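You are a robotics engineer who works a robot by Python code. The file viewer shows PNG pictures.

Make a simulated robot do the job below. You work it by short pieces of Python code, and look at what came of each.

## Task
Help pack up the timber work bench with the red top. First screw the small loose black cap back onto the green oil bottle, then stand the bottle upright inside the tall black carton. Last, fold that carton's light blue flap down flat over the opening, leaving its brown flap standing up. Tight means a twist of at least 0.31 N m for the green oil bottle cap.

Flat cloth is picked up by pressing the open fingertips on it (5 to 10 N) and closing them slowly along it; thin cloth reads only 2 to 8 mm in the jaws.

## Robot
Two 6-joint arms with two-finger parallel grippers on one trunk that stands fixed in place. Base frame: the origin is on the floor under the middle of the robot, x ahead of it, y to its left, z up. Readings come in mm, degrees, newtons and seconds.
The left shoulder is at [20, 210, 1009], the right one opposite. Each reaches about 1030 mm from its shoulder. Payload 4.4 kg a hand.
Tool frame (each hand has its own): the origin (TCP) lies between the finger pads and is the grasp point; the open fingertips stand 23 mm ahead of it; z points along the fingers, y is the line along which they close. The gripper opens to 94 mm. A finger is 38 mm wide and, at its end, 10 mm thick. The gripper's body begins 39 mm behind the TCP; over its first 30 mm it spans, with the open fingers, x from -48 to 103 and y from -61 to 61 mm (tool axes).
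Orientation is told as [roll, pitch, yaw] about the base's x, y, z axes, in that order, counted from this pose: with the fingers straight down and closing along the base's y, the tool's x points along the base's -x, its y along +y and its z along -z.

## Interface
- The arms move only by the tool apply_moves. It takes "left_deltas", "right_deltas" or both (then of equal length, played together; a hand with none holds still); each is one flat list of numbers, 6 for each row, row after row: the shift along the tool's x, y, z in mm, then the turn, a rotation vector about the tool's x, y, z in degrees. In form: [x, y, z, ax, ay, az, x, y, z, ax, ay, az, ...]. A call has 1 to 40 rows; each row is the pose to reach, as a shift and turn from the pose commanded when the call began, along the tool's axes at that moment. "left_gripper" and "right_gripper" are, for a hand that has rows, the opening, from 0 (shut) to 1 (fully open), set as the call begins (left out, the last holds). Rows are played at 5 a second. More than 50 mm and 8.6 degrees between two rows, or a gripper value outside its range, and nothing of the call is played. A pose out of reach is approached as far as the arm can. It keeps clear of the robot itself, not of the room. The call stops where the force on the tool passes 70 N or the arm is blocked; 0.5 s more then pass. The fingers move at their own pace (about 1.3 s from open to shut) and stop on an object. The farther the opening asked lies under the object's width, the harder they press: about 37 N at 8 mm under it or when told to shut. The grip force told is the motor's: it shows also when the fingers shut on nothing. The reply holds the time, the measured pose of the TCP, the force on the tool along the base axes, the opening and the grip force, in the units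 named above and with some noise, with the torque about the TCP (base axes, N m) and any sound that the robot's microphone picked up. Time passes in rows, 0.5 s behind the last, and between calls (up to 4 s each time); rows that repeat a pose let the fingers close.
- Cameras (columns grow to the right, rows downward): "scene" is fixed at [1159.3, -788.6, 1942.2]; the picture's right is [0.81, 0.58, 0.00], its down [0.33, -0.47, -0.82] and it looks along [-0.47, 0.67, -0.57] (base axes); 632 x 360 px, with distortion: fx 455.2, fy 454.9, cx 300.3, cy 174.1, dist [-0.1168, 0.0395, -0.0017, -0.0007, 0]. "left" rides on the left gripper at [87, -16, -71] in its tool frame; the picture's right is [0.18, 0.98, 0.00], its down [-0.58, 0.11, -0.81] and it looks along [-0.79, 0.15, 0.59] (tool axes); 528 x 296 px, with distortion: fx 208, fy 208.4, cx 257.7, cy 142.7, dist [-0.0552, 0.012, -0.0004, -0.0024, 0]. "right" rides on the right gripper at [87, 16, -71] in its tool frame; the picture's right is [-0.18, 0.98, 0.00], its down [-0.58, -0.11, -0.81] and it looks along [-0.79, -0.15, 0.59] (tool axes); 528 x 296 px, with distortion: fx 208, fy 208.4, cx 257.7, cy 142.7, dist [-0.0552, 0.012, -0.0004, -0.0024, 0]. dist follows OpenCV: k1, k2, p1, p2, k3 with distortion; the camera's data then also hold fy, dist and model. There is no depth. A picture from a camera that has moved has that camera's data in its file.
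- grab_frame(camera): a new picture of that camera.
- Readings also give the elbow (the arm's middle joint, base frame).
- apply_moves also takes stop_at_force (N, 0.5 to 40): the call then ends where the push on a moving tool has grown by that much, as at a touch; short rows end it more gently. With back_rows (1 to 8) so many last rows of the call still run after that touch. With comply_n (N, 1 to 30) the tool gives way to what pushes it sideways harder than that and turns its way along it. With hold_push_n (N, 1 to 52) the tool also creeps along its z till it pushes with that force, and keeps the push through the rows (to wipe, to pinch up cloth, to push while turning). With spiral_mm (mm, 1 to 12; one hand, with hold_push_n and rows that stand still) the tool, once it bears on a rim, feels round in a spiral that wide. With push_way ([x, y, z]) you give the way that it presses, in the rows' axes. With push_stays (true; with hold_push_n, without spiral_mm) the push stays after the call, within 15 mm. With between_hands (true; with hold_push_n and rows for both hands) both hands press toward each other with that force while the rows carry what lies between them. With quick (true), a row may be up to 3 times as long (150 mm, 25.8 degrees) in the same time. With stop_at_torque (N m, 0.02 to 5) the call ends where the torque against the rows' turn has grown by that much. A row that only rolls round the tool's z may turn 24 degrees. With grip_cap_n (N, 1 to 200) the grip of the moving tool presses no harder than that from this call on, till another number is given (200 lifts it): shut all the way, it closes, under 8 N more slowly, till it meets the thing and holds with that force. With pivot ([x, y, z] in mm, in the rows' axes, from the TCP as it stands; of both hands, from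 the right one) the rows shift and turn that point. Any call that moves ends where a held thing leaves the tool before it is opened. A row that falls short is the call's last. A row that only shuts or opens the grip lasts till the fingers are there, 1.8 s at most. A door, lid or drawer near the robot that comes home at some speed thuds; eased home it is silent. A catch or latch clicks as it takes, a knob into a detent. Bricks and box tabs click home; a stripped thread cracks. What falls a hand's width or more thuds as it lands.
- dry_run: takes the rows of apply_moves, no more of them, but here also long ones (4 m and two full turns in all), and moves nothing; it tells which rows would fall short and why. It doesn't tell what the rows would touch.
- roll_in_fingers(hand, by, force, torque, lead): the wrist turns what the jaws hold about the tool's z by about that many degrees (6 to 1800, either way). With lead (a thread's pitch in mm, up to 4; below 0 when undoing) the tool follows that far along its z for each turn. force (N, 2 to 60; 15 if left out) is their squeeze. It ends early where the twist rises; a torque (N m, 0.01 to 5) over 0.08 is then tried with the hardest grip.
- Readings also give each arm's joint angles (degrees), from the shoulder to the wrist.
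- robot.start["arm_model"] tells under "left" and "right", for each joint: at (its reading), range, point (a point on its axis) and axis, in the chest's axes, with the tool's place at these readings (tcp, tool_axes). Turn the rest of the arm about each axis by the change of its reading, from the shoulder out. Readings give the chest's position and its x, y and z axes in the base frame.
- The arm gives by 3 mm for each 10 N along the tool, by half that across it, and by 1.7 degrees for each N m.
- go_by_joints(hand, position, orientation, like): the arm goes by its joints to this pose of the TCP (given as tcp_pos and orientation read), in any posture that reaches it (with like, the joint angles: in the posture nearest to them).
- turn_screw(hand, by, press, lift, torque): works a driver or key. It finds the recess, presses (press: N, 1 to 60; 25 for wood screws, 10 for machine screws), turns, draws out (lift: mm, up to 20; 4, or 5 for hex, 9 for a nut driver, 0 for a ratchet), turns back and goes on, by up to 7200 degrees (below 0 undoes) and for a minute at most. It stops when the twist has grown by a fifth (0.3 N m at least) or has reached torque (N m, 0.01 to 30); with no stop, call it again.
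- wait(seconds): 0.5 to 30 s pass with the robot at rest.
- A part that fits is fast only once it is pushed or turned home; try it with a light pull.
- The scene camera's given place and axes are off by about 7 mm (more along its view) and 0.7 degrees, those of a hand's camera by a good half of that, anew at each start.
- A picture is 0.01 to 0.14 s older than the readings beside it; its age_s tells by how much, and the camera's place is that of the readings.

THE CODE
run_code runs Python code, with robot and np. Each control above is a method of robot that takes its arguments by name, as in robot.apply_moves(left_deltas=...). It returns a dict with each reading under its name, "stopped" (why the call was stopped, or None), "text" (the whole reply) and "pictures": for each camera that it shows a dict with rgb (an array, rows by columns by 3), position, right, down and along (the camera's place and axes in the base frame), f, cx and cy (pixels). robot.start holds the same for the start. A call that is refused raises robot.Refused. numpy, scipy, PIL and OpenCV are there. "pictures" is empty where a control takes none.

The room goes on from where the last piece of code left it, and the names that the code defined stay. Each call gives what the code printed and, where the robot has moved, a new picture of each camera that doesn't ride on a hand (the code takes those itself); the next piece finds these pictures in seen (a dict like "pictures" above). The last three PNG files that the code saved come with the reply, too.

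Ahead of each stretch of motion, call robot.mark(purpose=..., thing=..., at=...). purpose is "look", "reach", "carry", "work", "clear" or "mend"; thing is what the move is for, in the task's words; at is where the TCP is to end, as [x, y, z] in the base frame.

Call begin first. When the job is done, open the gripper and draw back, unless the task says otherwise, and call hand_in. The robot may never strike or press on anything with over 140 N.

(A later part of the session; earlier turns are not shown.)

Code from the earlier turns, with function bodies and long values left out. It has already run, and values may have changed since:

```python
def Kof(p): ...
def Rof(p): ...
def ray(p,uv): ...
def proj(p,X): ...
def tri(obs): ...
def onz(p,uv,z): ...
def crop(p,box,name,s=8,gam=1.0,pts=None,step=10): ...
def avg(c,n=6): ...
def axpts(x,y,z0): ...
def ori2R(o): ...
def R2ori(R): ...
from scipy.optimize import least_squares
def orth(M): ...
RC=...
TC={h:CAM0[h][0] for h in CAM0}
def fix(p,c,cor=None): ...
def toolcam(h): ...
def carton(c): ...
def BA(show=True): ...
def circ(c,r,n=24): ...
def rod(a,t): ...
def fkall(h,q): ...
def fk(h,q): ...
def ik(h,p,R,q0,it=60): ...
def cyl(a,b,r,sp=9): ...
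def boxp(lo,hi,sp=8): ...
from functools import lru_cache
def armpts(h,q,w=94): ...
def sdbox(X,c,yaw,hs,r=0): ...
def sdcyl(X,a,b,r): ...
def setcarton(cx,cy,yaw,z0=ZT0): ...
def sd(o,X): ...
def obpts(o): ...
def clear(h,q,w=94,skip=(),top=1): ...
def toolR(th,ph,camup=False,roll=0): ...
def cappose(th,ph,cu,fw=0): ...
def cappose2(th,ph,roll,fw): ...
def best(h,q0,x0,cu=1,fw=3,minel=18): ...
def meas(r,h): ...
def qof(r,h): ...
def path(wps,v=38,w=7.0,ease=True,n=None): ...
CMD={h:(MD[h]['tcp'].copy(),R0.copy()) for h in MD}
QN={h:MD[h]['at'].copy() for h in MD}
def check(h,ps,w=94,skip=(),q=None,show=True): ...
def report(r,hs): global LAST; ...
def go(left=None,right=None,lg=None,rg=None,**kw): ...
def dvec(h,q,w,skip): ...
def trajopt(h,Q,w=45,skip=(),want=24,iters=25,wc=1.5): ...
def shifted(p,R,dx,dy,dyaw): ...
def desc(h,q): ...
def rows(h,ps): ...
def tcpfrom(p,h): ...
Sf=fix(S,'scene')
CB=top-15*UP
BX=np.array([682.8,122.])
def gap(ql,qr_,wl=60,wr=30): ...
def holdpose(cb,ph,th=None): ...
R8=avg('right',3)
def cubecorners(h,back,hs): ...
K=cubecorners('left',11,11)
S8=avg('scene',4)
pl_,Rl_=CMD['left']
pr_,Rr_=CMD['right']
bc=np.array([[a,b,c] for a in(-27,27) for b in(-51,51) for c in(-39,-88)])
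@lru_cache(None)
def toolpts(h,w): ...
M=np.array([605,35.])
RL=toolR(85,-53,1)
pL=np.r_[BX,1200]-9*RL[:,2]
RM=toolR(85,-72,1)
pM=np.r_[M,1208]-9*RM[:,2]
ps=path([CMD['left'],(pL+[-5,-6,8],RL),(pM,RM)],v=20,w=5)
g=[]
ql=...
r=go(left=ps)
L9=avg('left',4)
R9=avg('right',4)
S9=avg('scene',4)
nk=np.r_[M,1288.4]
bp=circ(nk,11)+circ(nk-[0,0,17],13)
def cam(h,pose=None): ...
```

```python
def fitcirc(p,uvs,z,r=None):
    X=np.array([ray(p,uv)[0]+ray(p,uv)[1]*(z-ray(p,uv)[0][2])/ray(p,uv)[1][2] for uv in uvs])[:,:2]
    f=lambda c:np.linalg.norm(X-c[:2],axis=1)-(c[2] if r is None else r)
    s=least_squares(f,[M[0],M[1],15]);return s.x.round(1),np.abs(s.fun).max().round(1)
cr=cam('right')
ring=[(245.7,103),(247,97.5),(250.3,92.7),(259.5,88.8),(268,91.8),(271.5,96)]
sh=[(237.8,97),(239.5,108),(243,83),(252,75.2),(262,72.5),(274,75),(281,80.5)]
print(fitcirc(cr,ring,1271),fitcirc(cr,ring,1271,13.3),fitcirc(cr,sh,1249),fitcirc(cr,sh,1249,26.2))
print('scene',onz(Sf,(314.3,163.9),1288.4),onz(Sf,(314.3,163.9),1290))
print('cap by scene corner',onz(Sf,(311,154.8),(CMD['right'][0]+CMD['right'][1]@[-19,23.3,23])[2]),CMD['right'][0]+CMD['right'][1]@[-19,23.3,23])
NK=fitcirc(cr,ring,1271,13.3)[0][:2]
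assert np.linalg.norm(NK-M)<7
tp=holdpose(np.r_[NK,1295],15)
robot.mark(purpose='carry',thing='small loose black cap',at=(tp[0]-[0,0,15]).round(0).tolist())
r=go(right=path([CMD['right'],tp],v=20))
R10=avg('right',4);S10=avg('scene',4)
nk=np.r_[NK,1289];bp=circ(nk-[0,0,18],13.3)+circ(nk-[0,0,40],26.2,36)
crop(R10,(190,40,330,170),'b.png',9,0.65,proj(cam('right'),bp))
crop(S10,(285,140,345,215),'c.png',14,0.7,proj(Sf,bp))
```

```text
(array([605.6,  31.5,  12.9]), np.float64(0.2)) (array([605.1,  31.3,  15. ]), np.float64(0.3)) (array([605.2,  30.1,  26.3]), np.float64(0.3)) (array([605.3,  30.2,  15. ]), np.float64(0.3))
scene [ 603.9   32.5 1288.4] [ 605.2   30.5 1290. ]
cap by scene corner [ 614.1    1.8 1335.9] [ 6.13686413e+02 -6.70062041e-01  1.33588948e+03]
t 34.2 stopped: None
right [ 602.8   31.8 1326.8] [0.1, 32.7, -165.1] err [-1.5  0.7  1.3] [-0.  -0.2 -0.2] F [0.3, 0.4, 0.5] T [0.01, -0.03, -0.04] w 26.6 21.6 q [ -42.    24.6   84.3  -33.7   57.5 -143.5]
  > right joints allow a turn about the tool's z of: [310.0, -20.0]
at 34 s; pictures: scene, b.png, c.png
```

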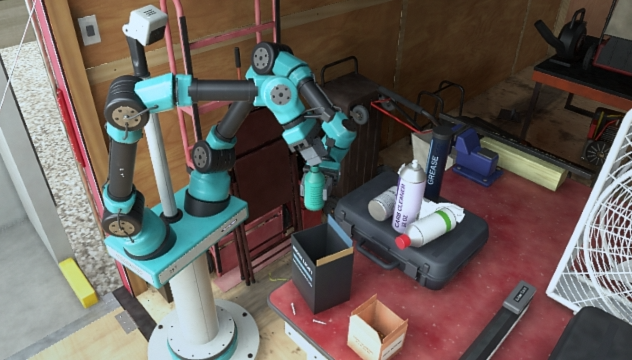

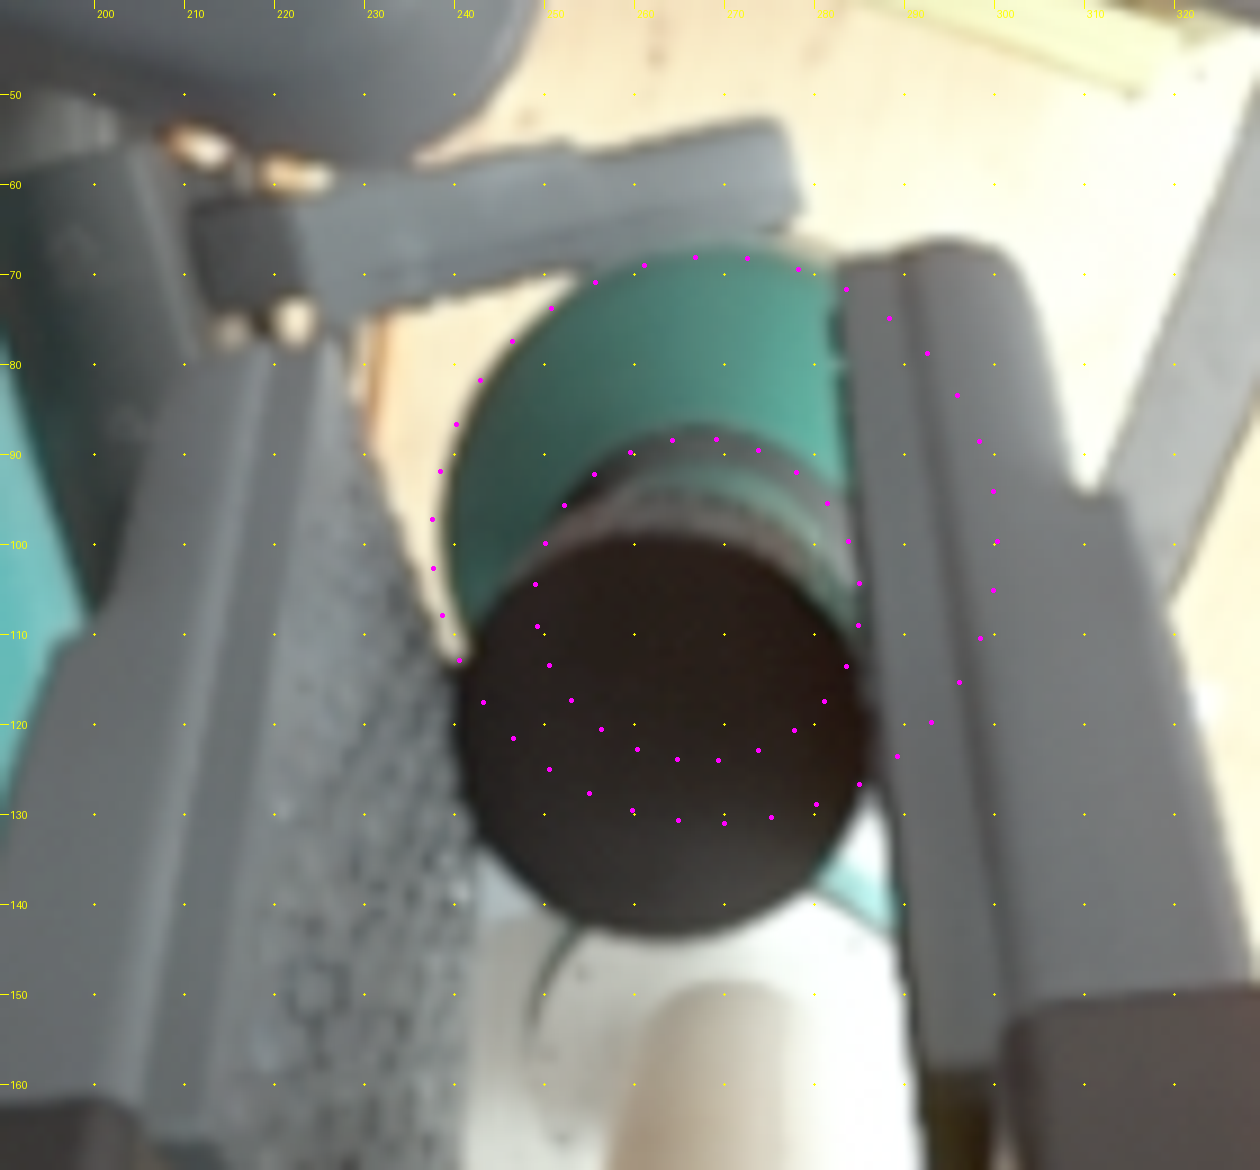

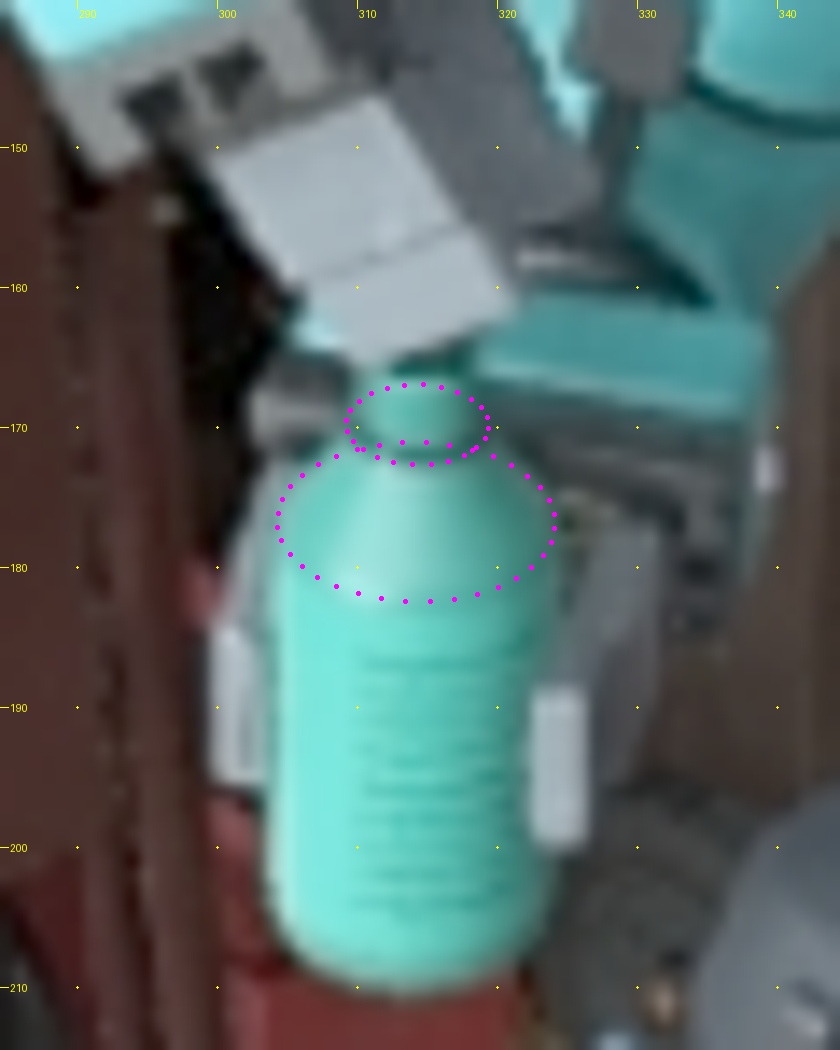

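```python
NK=NK+[1.0,-0.3]
r=go(right=[holdpose(np.r_[NK,z],15) for z in(1293,1290,1287.5,1285,1283,1281,1279,1277,1275.5,1274,1272.5)],stop_at_force=4)
p,R=meas(r,'right');print('cap bottom',p+R@CB,r['left_wrist_force'])
L11=avg('left',4);R11=avg('right',4);S11=avg('scene',3)
crop(L11,(200,0,400,140),'a.png',6,0.7)
crop(R11,(190,40,330,170),'b.png',7,0.65)
crop(S11,(285,140,345,215),'c.png',12,0.7)
```

```text
t 36.8 stopped: stopped in row 10 (right hand): the force on the tool changed by as much as was asked; the commanded pose now lies on the row's line, as far along as the tool got
right [ 605.6   29.5 1310.5] [-0.2, 32.8, -165.3] err [0. 0. 0.] [0. 0. 0.] F [1.2, 0.6, -0.1] T [0.05, -0.01, 0.02] w 26.6 21.1 q [ -41.4   24.4   87.   -34.4   54.8 -142.3]
  > right joints allow a turn about the tool's z of: [310.0, -30.0]
  > stopped in row 10 (right hand): the force on the tool changed by as much as was asked; the commanded pose now lies on the row's line, as far along as the tool got
cap bottom [ 606.5338691    29.83943781 1280.00401137] [-0.8, -0.8, -1.0]
at 37 s; pictures: scene, a.png, b.png, c.png
```

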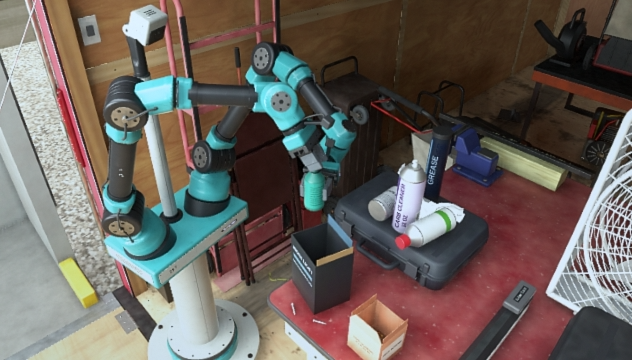

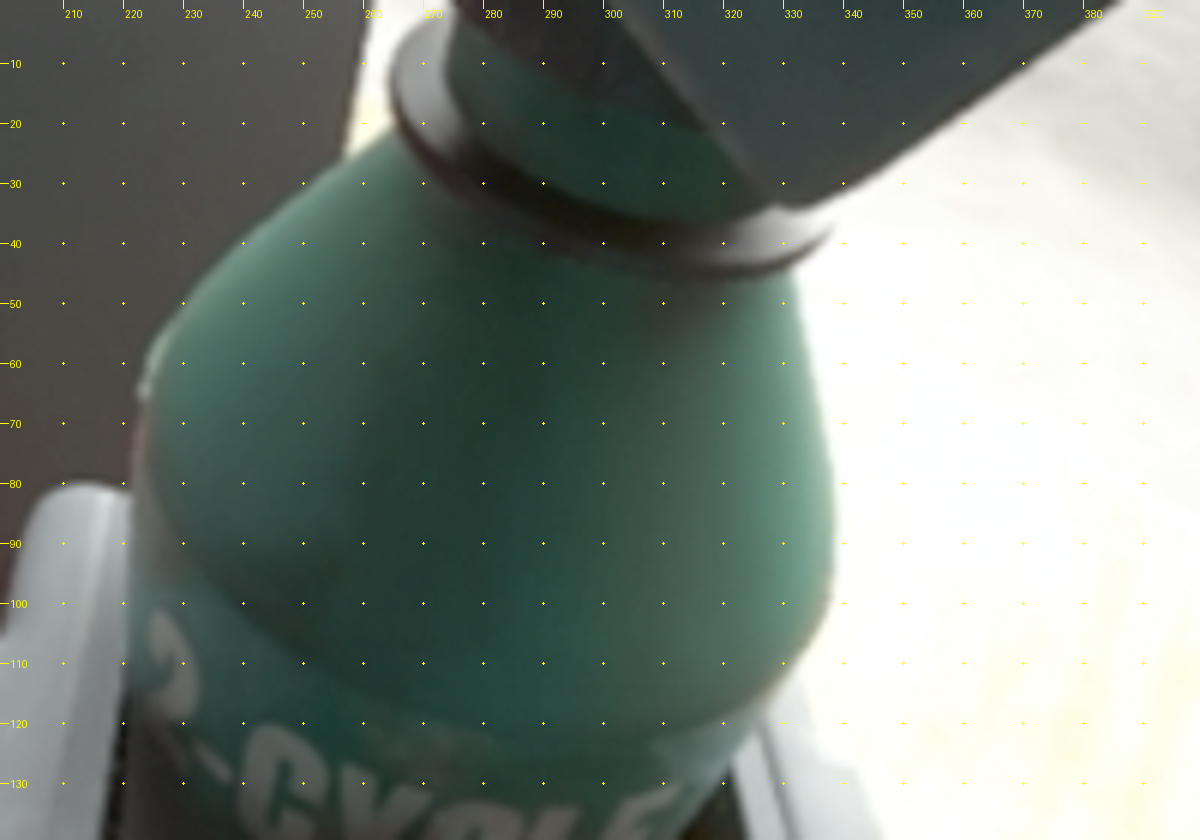

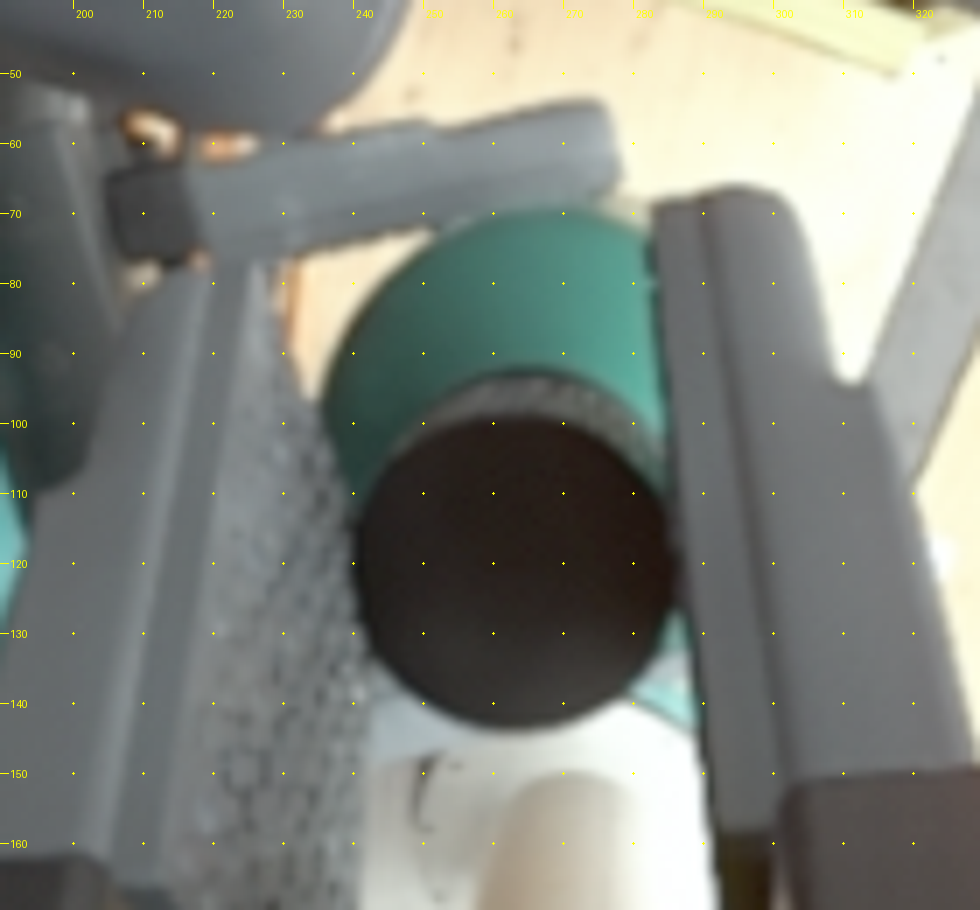

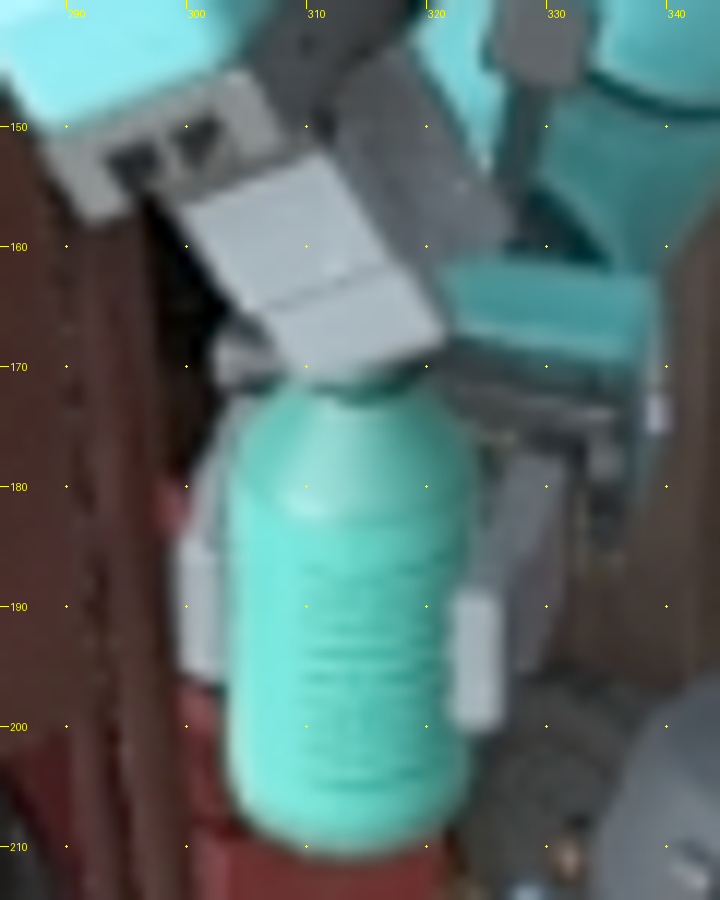

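```python
CMD['right']=holdpose(np.r_[NK,1279.3],15)
RV=toolR(0,18,1);pV=np.r_[NK,1279.3+23+3.5]
robot.mark(purpose='reach',thing='small loose black cap',at=pV.round(0).tolist())
ps=[CMD['right']]+path([CMD['right'],(np.r_[NK+[-1,0],1309.5],toolR(16,16.5,1)),(pV,RV)],v=20,w=7)
qq=QN['right']
for a in ps: qq,e=ik('right',*a,qq);print(qq.round(0),round(e,1),gap(QN['left'],qq,52,38))
r=go(right=ps,rg=38)
L12=avg('left',4);R12=avg('right',4)
cp=circ(np.r_[NK,1279.3],13.4)+circ(np.r_[NK,1294.3],13.4)
crop(L12,(200,0,400,140),'a.png',6,0.7)
crop(R12,(170,10,340,170),'b.png',7,0.65,proj(cam('right'),cp))
```

```text
[ -41.   25.   87.  -34.   55. -143.] 0.0 29.9
[ -41.   25.   85.  -32.   58. -144.] 0.0 29.8
[ -41.   27.   81.  -29.   63. -148.] 0.0 29.6
[ -41.   30.   75.  -24.   72. -152.] 0.0 29.5
[ -40.   32.   69.  -21.   80. -155.] 0.0 29.4
[ -40.   36.   63.  -18.   89. -157.] 0.0 28.3
[ -39.   38.   58.  -16.   95. -159.] 0.0 26.9
[ -39.   39.   57.  -16.   97. -159.] 0.0 26.4
t 38.9 stopped: None
right [ 604.2   31.7 1305.5] [0.1, 0.3, -161.9] err [-1.9  0.7 -0.3] [-0.  -0.3  0.1] F [-0.2, -1.0, -0.7] T [-0.01, -0.02, 0.0] w 37.8 0.1 q [ -39.3   38.5   57.5  -15.8   96.6 -159. ]
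  > right joints allow a turn about the tool's z of: [330.0, -10.0]
at 39 s; pictures: scene, a.png, b.png
```

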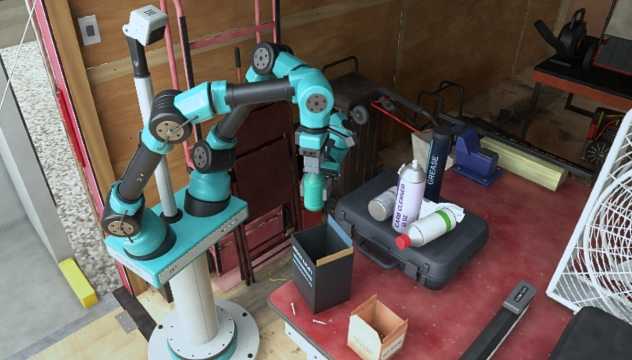

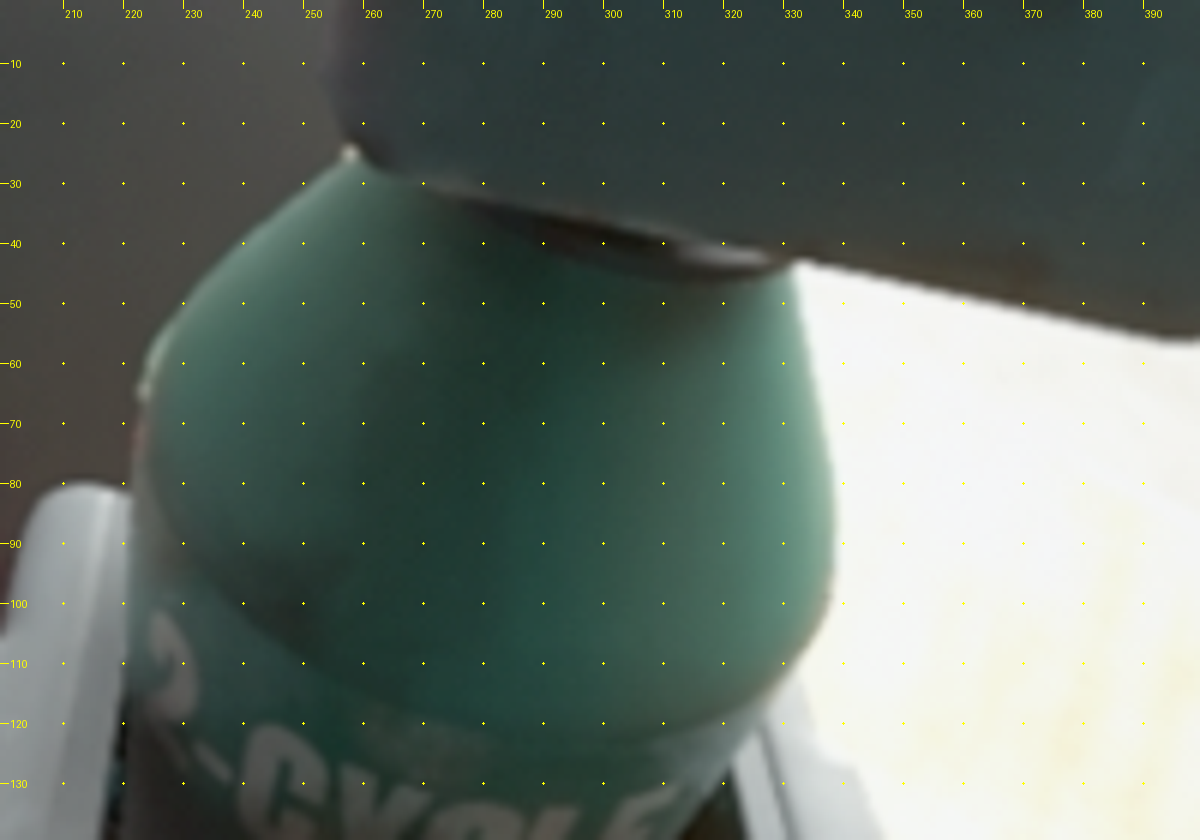

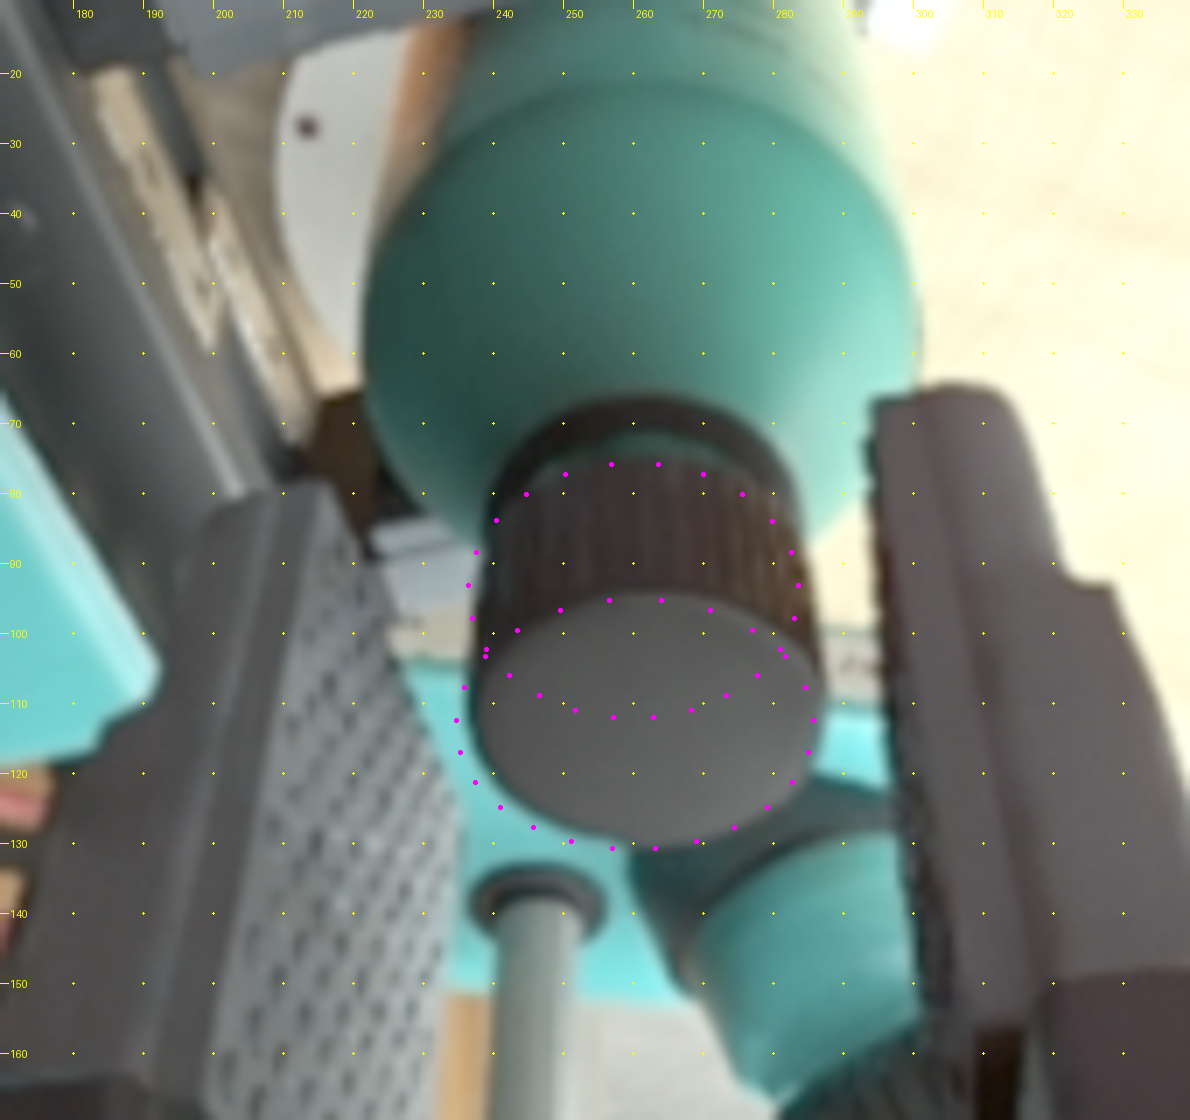

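```python
pV=pV+0.9*RV[:,1]
robot.mark(purpose='work',thing='small loose black cap',at=(pV-[0,0,3]).round(0).tolist())
r=go(right=[(pV,RV)]*3,rg=0,grip_cap_n=30)
print(robot.dry_run(right_deltas=sum([[0,0,a/120,0,0,a] for a in range(20,321,20)],[]))['text'])
assert 24<r['right_gripper_width']<29
ang=[6,16]+list(range(30,316,15))+[322]
r=robot.apply_moves(right_deltas=sum([[0,0,0,0,0,a] for a in ang],[]),hold_push_n=4,stop_at_torque=0.2)
CMD['right']=meas(r,'right');report(r,['left','right'])
L13=avg('left',4);R13=avg('right',4)
crop(L13,(200,0,400,180),'a.png',5,0.7)
crop(R13,(170,10,340,170),'b.png',7,0.65)
```

```text
t 40.0 stopped: None
right [ 605.4   30.1 1304.5] [0.0, 0.2, -161.8] err [-1.  -0.  -1.3] [ 0.1 -0.2  0.2] F [0.6, 0.2, -0.1] T [0.05, 0.0, -0.01] w 26.5 28.6 q [ -39.1   38.7   57.1  -15.8   96.8 -159.2]
  > right joints allow a turn about the tool's z of: [330.0, -10.0]
every row is in reach
t 44.4 stopped: stopped in row 20 (right hand): the torque grew by the amount asked; the commanded pose is now the measured one
left [ 602.2   40.  1206.8] [3.8, 84.7, 112.4] err [-0.  -3.5 -2. ] [0.2 0.4 0.6] F [0.1, 0.1, -1.9] T [0.01, 0.02, 0.38] w 51.5 36.9 q [-9.4 23.7 96.5 81.  53.4 62.7]
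right [ 604.9   30.1 1301.9] [0.2, 0.5, -56.8] err [0. 0. 0.] [0. 0. 0.] F [-1.4, 0.0, -0.5] T [0.03, -0.04, -0.39] w 26.5 29.0 q [-38.9  38.6  57.5 -15.2  96.5  95.9]
  > right joints allow a turn about the tool's z of: [70.0, -260.0]
  > stopped in row 20 (right hand): the torque grew by the amount asked; the commanded pose is now the measured one
at 44 s; pictures: scene, a.png, b.png
```

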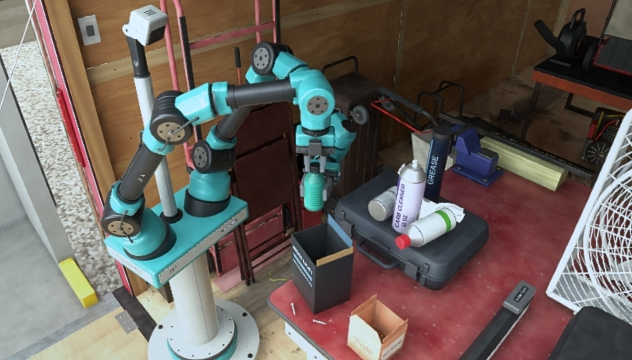

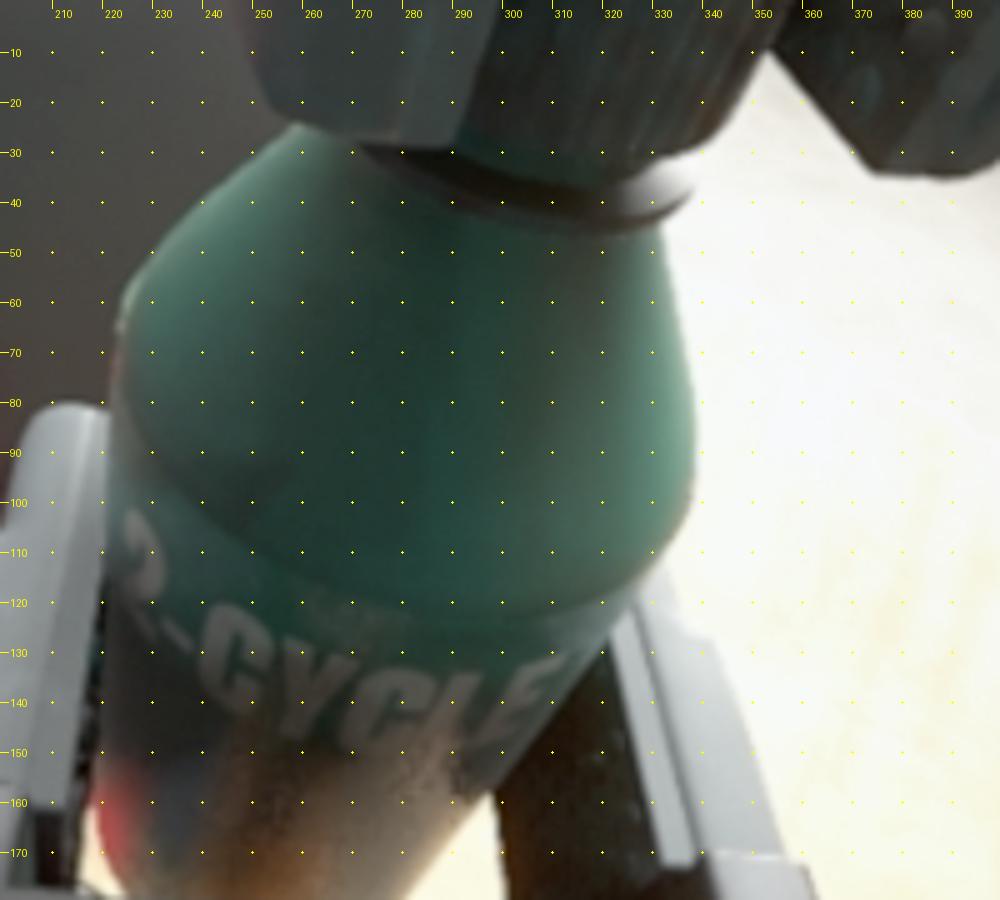

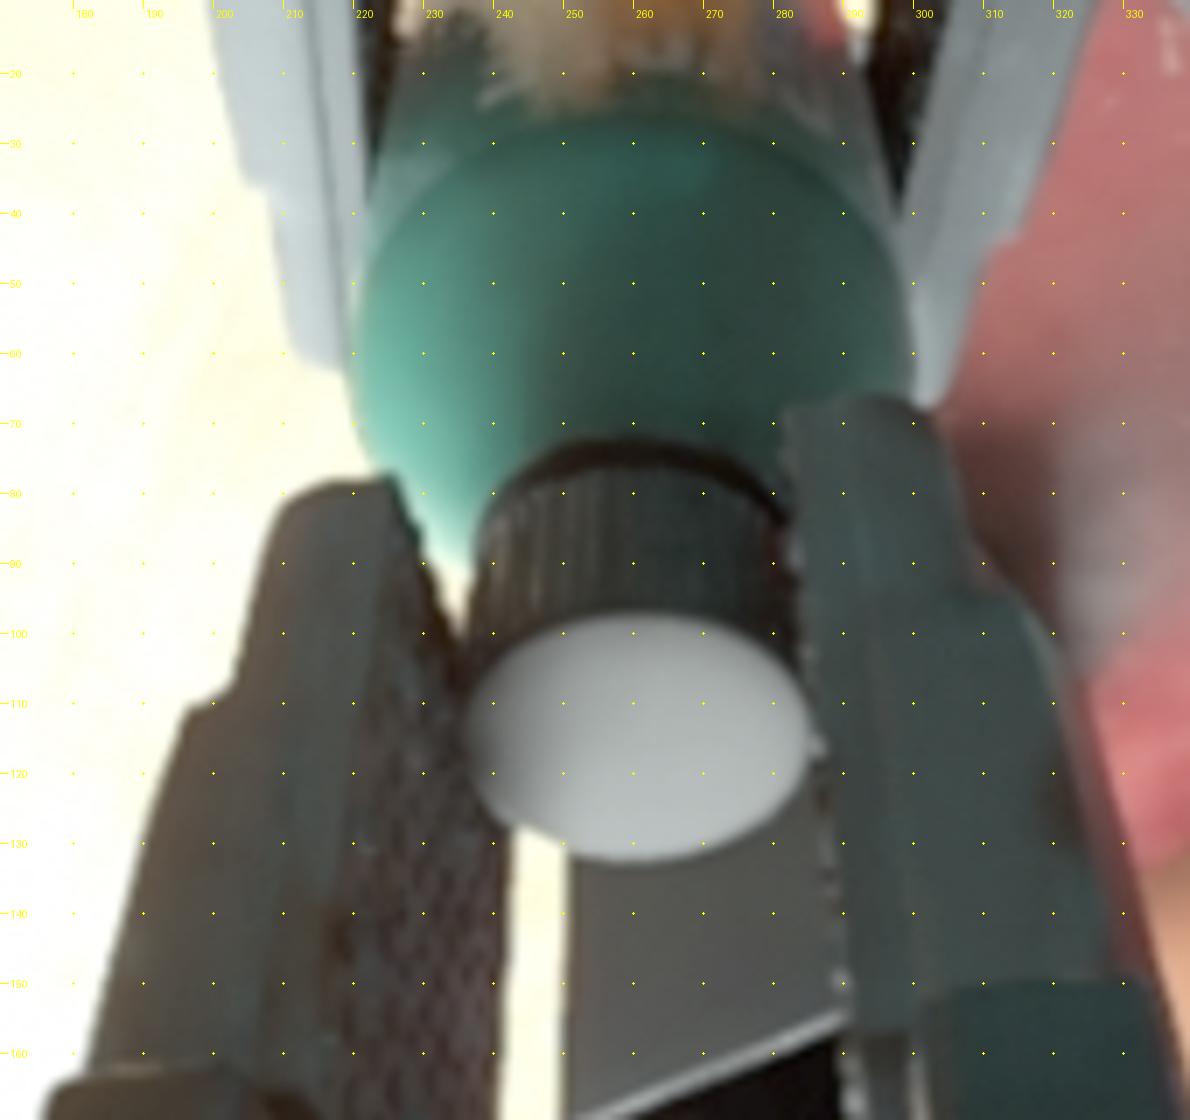

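```python
r=robot.apply_moves(right_deltas=sum([[0,0,0,0,0,a] for a in(1.2,2.4,3.6)],[]))
CMD['right']=meas(r,'right');report(r,['left','right'])
L14=avg('left',3);R14=avg('right',3)
crop(L14,(0,0,528,200),'a.png',3,0.7,None,20)
crop(R14,(0,0,528,200),'b.png',3,0.65,None,20)
```

```text
t 45.3 stopped: None
left [ 602.3   40.2 1207.4] [4.3, 84.8, 111.7] err [ 0.1 -3.3 -1.4] [ 0.1  0.4 -0.6] F [0.7, 0.4, -0.7] T [0.0, 0.06, -0.39] w 51.5 36.9 q [-9.3 24.1 95.9 80.1 54.6 63.3]
right [ 604.9   30.1 1301.7] [0.0, 0.4, -59.2] err [0. 0. 0.] [0. 0. 0.] F [-1.2, -0.2, 0.1] T [-0.01, 0.06, 0.36] w 26.6 28.9 q [-38.9  38.6  57.5 -15.2  96.4  98.1]
  > right joints allow a turn about the tool's z of: [70.0, -270.0]
at 45 s; pictures: scene, a.png, b.png
```

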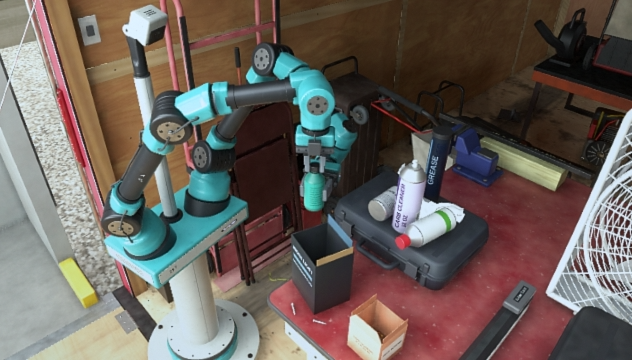

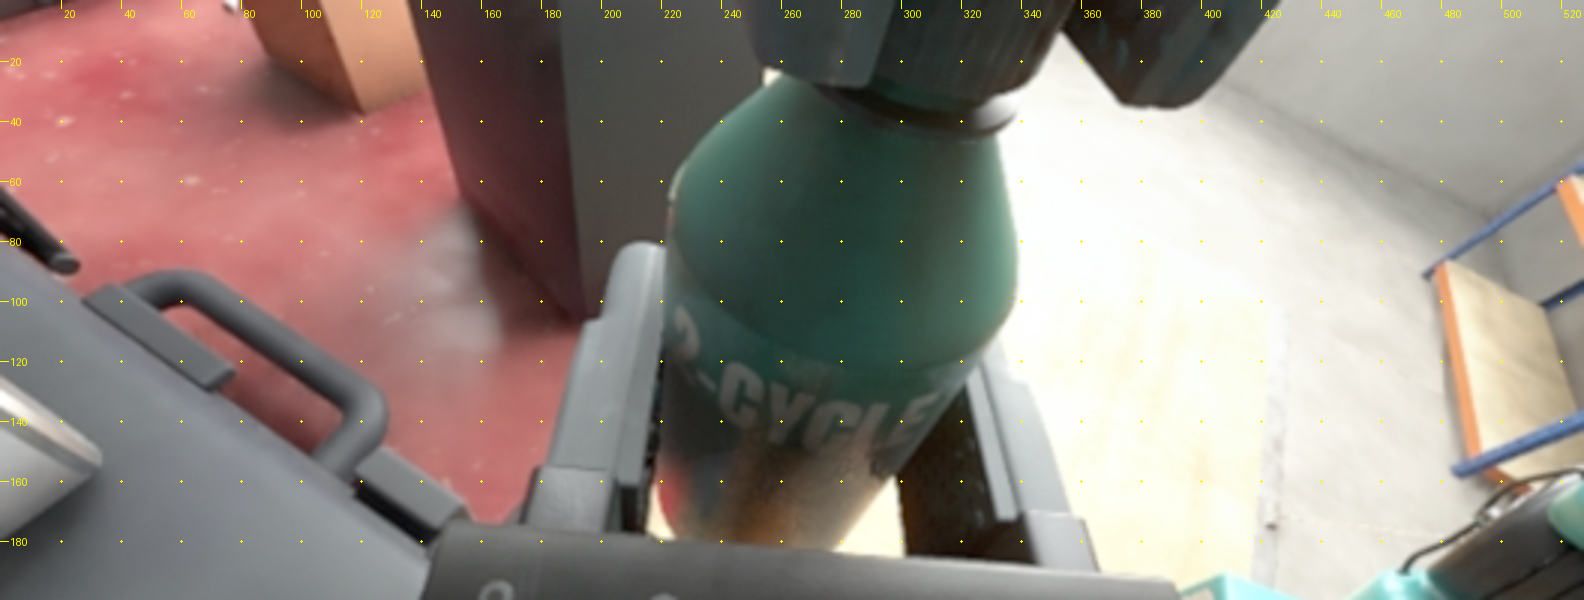

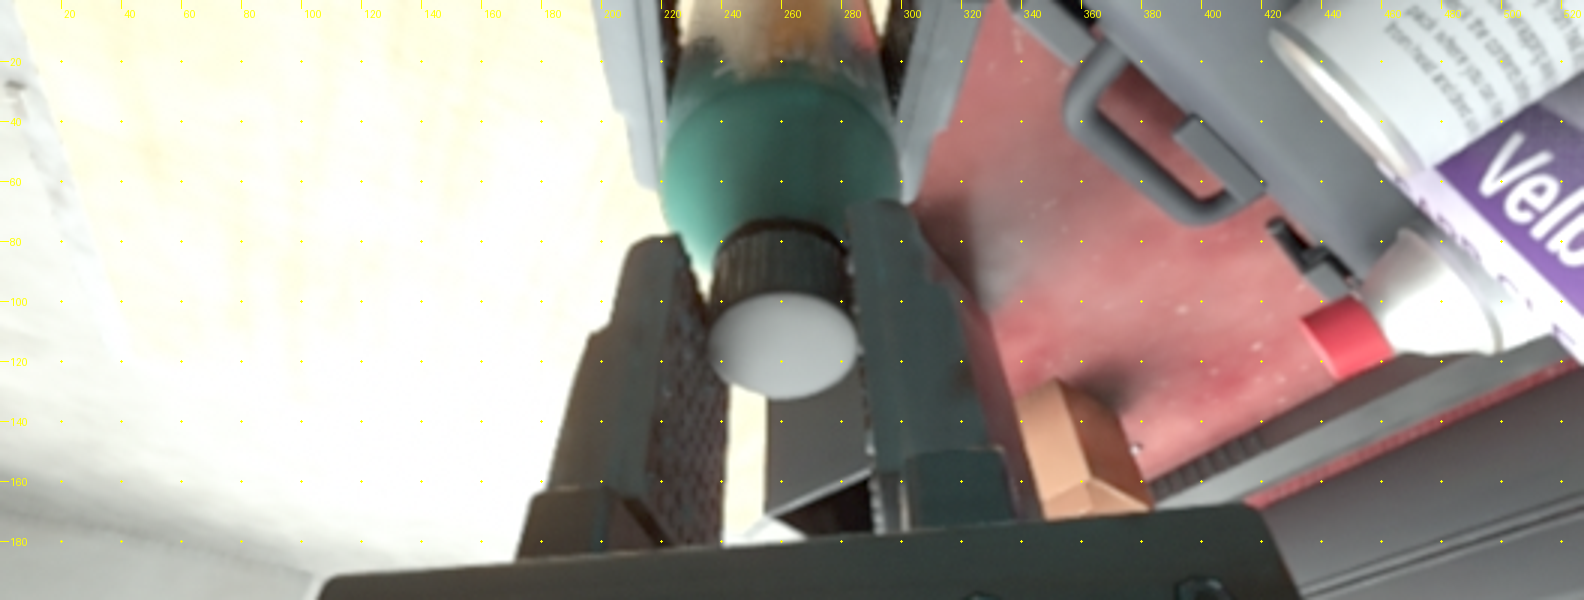

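```python
r=robot.apply_moves(right_deltas=[0,0,0,0,0,0.7])
CMD['right']=meas(r,'right');report(r,['left','right'])
L15=avg('left',6)
crop(L15,(240,0,380,70),'a.png',10,0.45)
crop(L11,(240,0,380,70),'b.png',10,0.45)
```

```text
t 45.8 stopped: None
left [ 601.9   40.1 1207.7] [5.3, 84.8, 113.1] err [-0.3 -3.4 -1.1] [ 0.   0.5 -0.2] F [1.2, 0.4, -2.2] T [-0.06, 0.01, -0.37] w 51.5 37.2 q [-9.3 23.9 96.1 80.4 54.2 63.3]
right [ 604.7   30.  1301.9] [0.0, 0.4, -60.0] err [0. 0. 0.] [0. 0. 0.] F [-0.9, -0.8, 1.5] T [-0.04, 0.05, 0.39] w 26.6 28.4 q [-38.9  38.6  57.5 -15.1  96.6  98.9]
  > right joints allow a turn about the tool's z of: [70.0, -270.0]
at 46 s; pictures: scene, a.png, b.png
```

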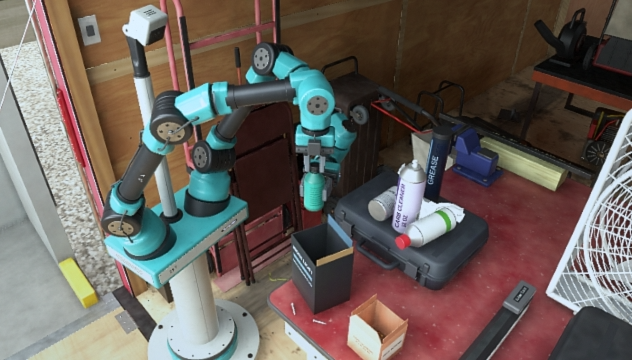

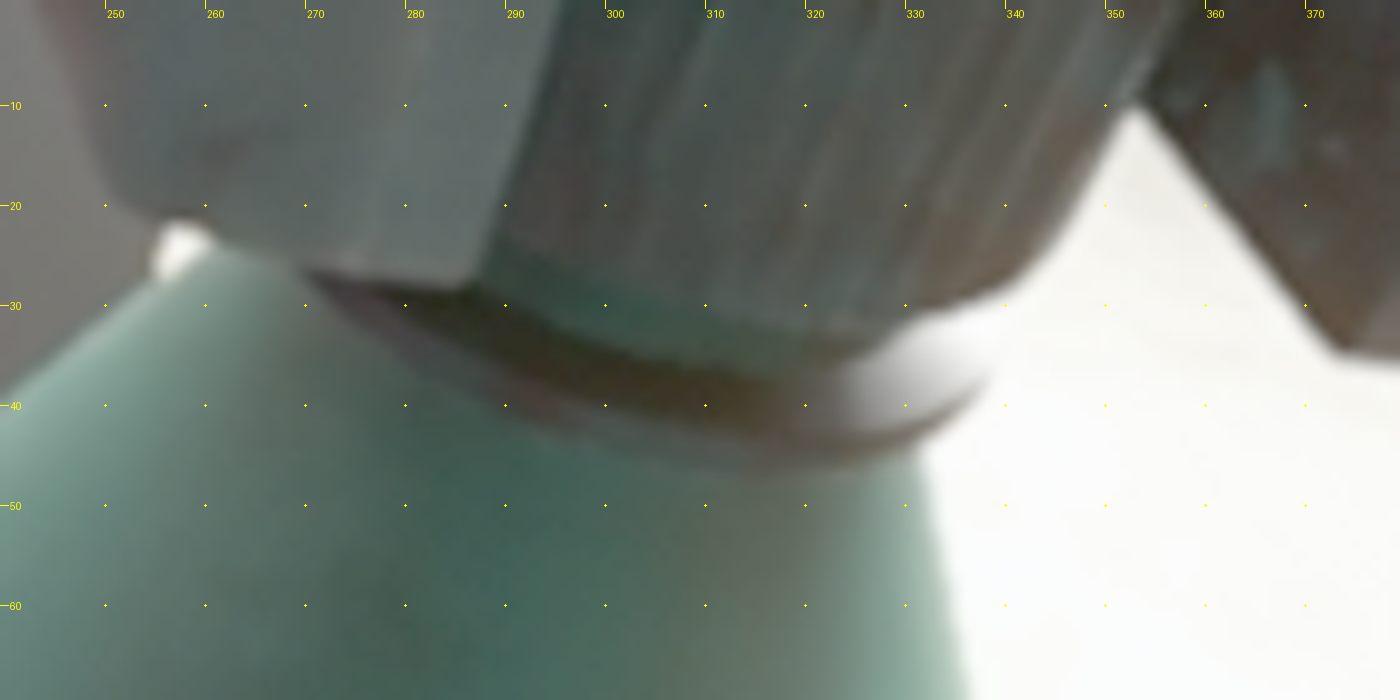

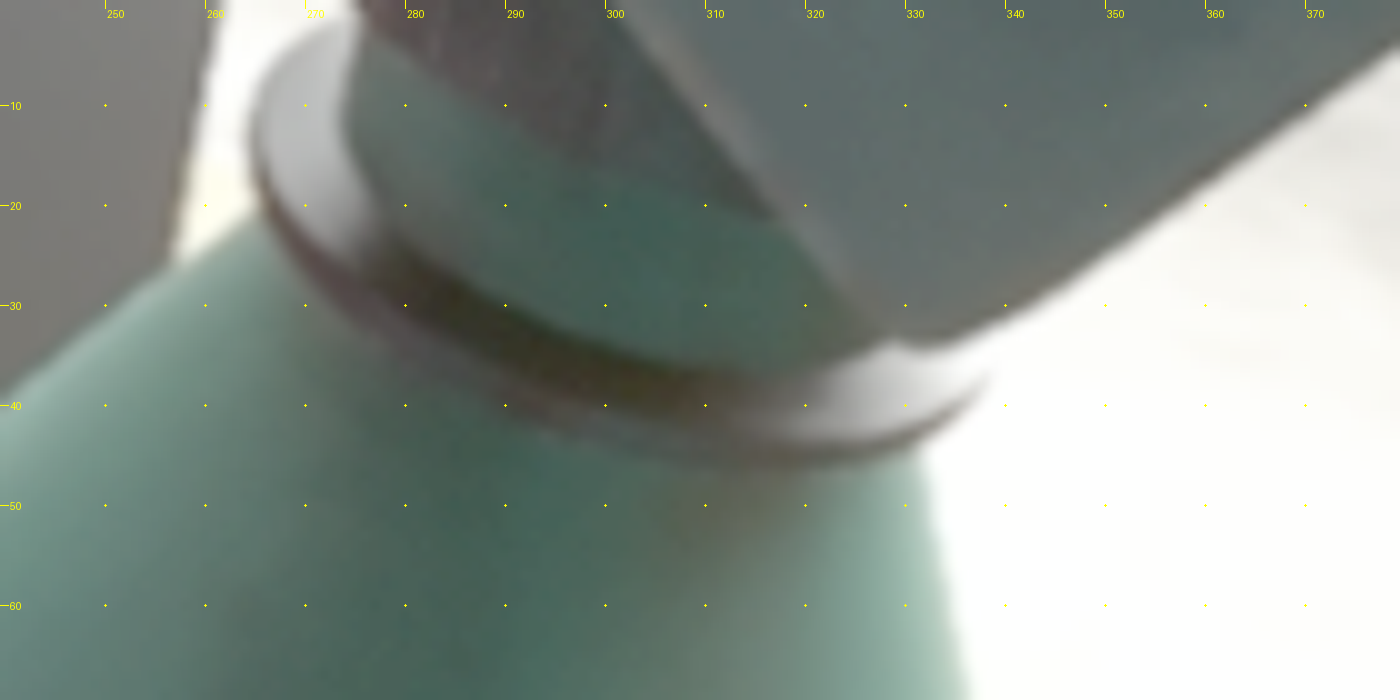

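```python
r=robot.apply_moves(right_deltas=sum([[0,0,0,0,0,a] for a in(1,2.5,4,5.5,7,8)],[]),right_gripper=0,grip_cap_n=36)
CMD['right']=meas(r,'right');report(r,['left','right'])
L16=avg('left',6);R16=avg('right',6)
crop(L16,(240,0,380,70),'a.png',10,0.45)
crop(R16,(215,50,305,140),'b.png',8,0.45)
crop(R14,(215,50,305,140),'c.png',8,0.45)
```

```text
t 47.3 stopped: None
left [ 601.    40.8 1207.3] [5.1, 84.8, 112.5] err [-1.2 -2.7 -1.5] [ 0.   0.5 -0.6] F [0.8, 0.3, 0.2] T [0.02, 0.03, -0.59] w 51.5 37.6 q [-9.4 23.9 96.  80.1 54.5 63.5]
right [ 604.5   29.8 1302.4] [-0.1, 0.4, -67.6] err [0. 0. 0.] [0. 0. 0.] F [-0.1, -0.5, 0.5] T [0.01, -0.01, 0.56] w 26.5 36.7 q [-38.9  38.6  57.4 -15.1  96.6 106.5]
  > right joints allow a turn about the tool's z of: [60.0, -280.0]
at 47 s; pictures: scene, a.png, b.png, c.png
```

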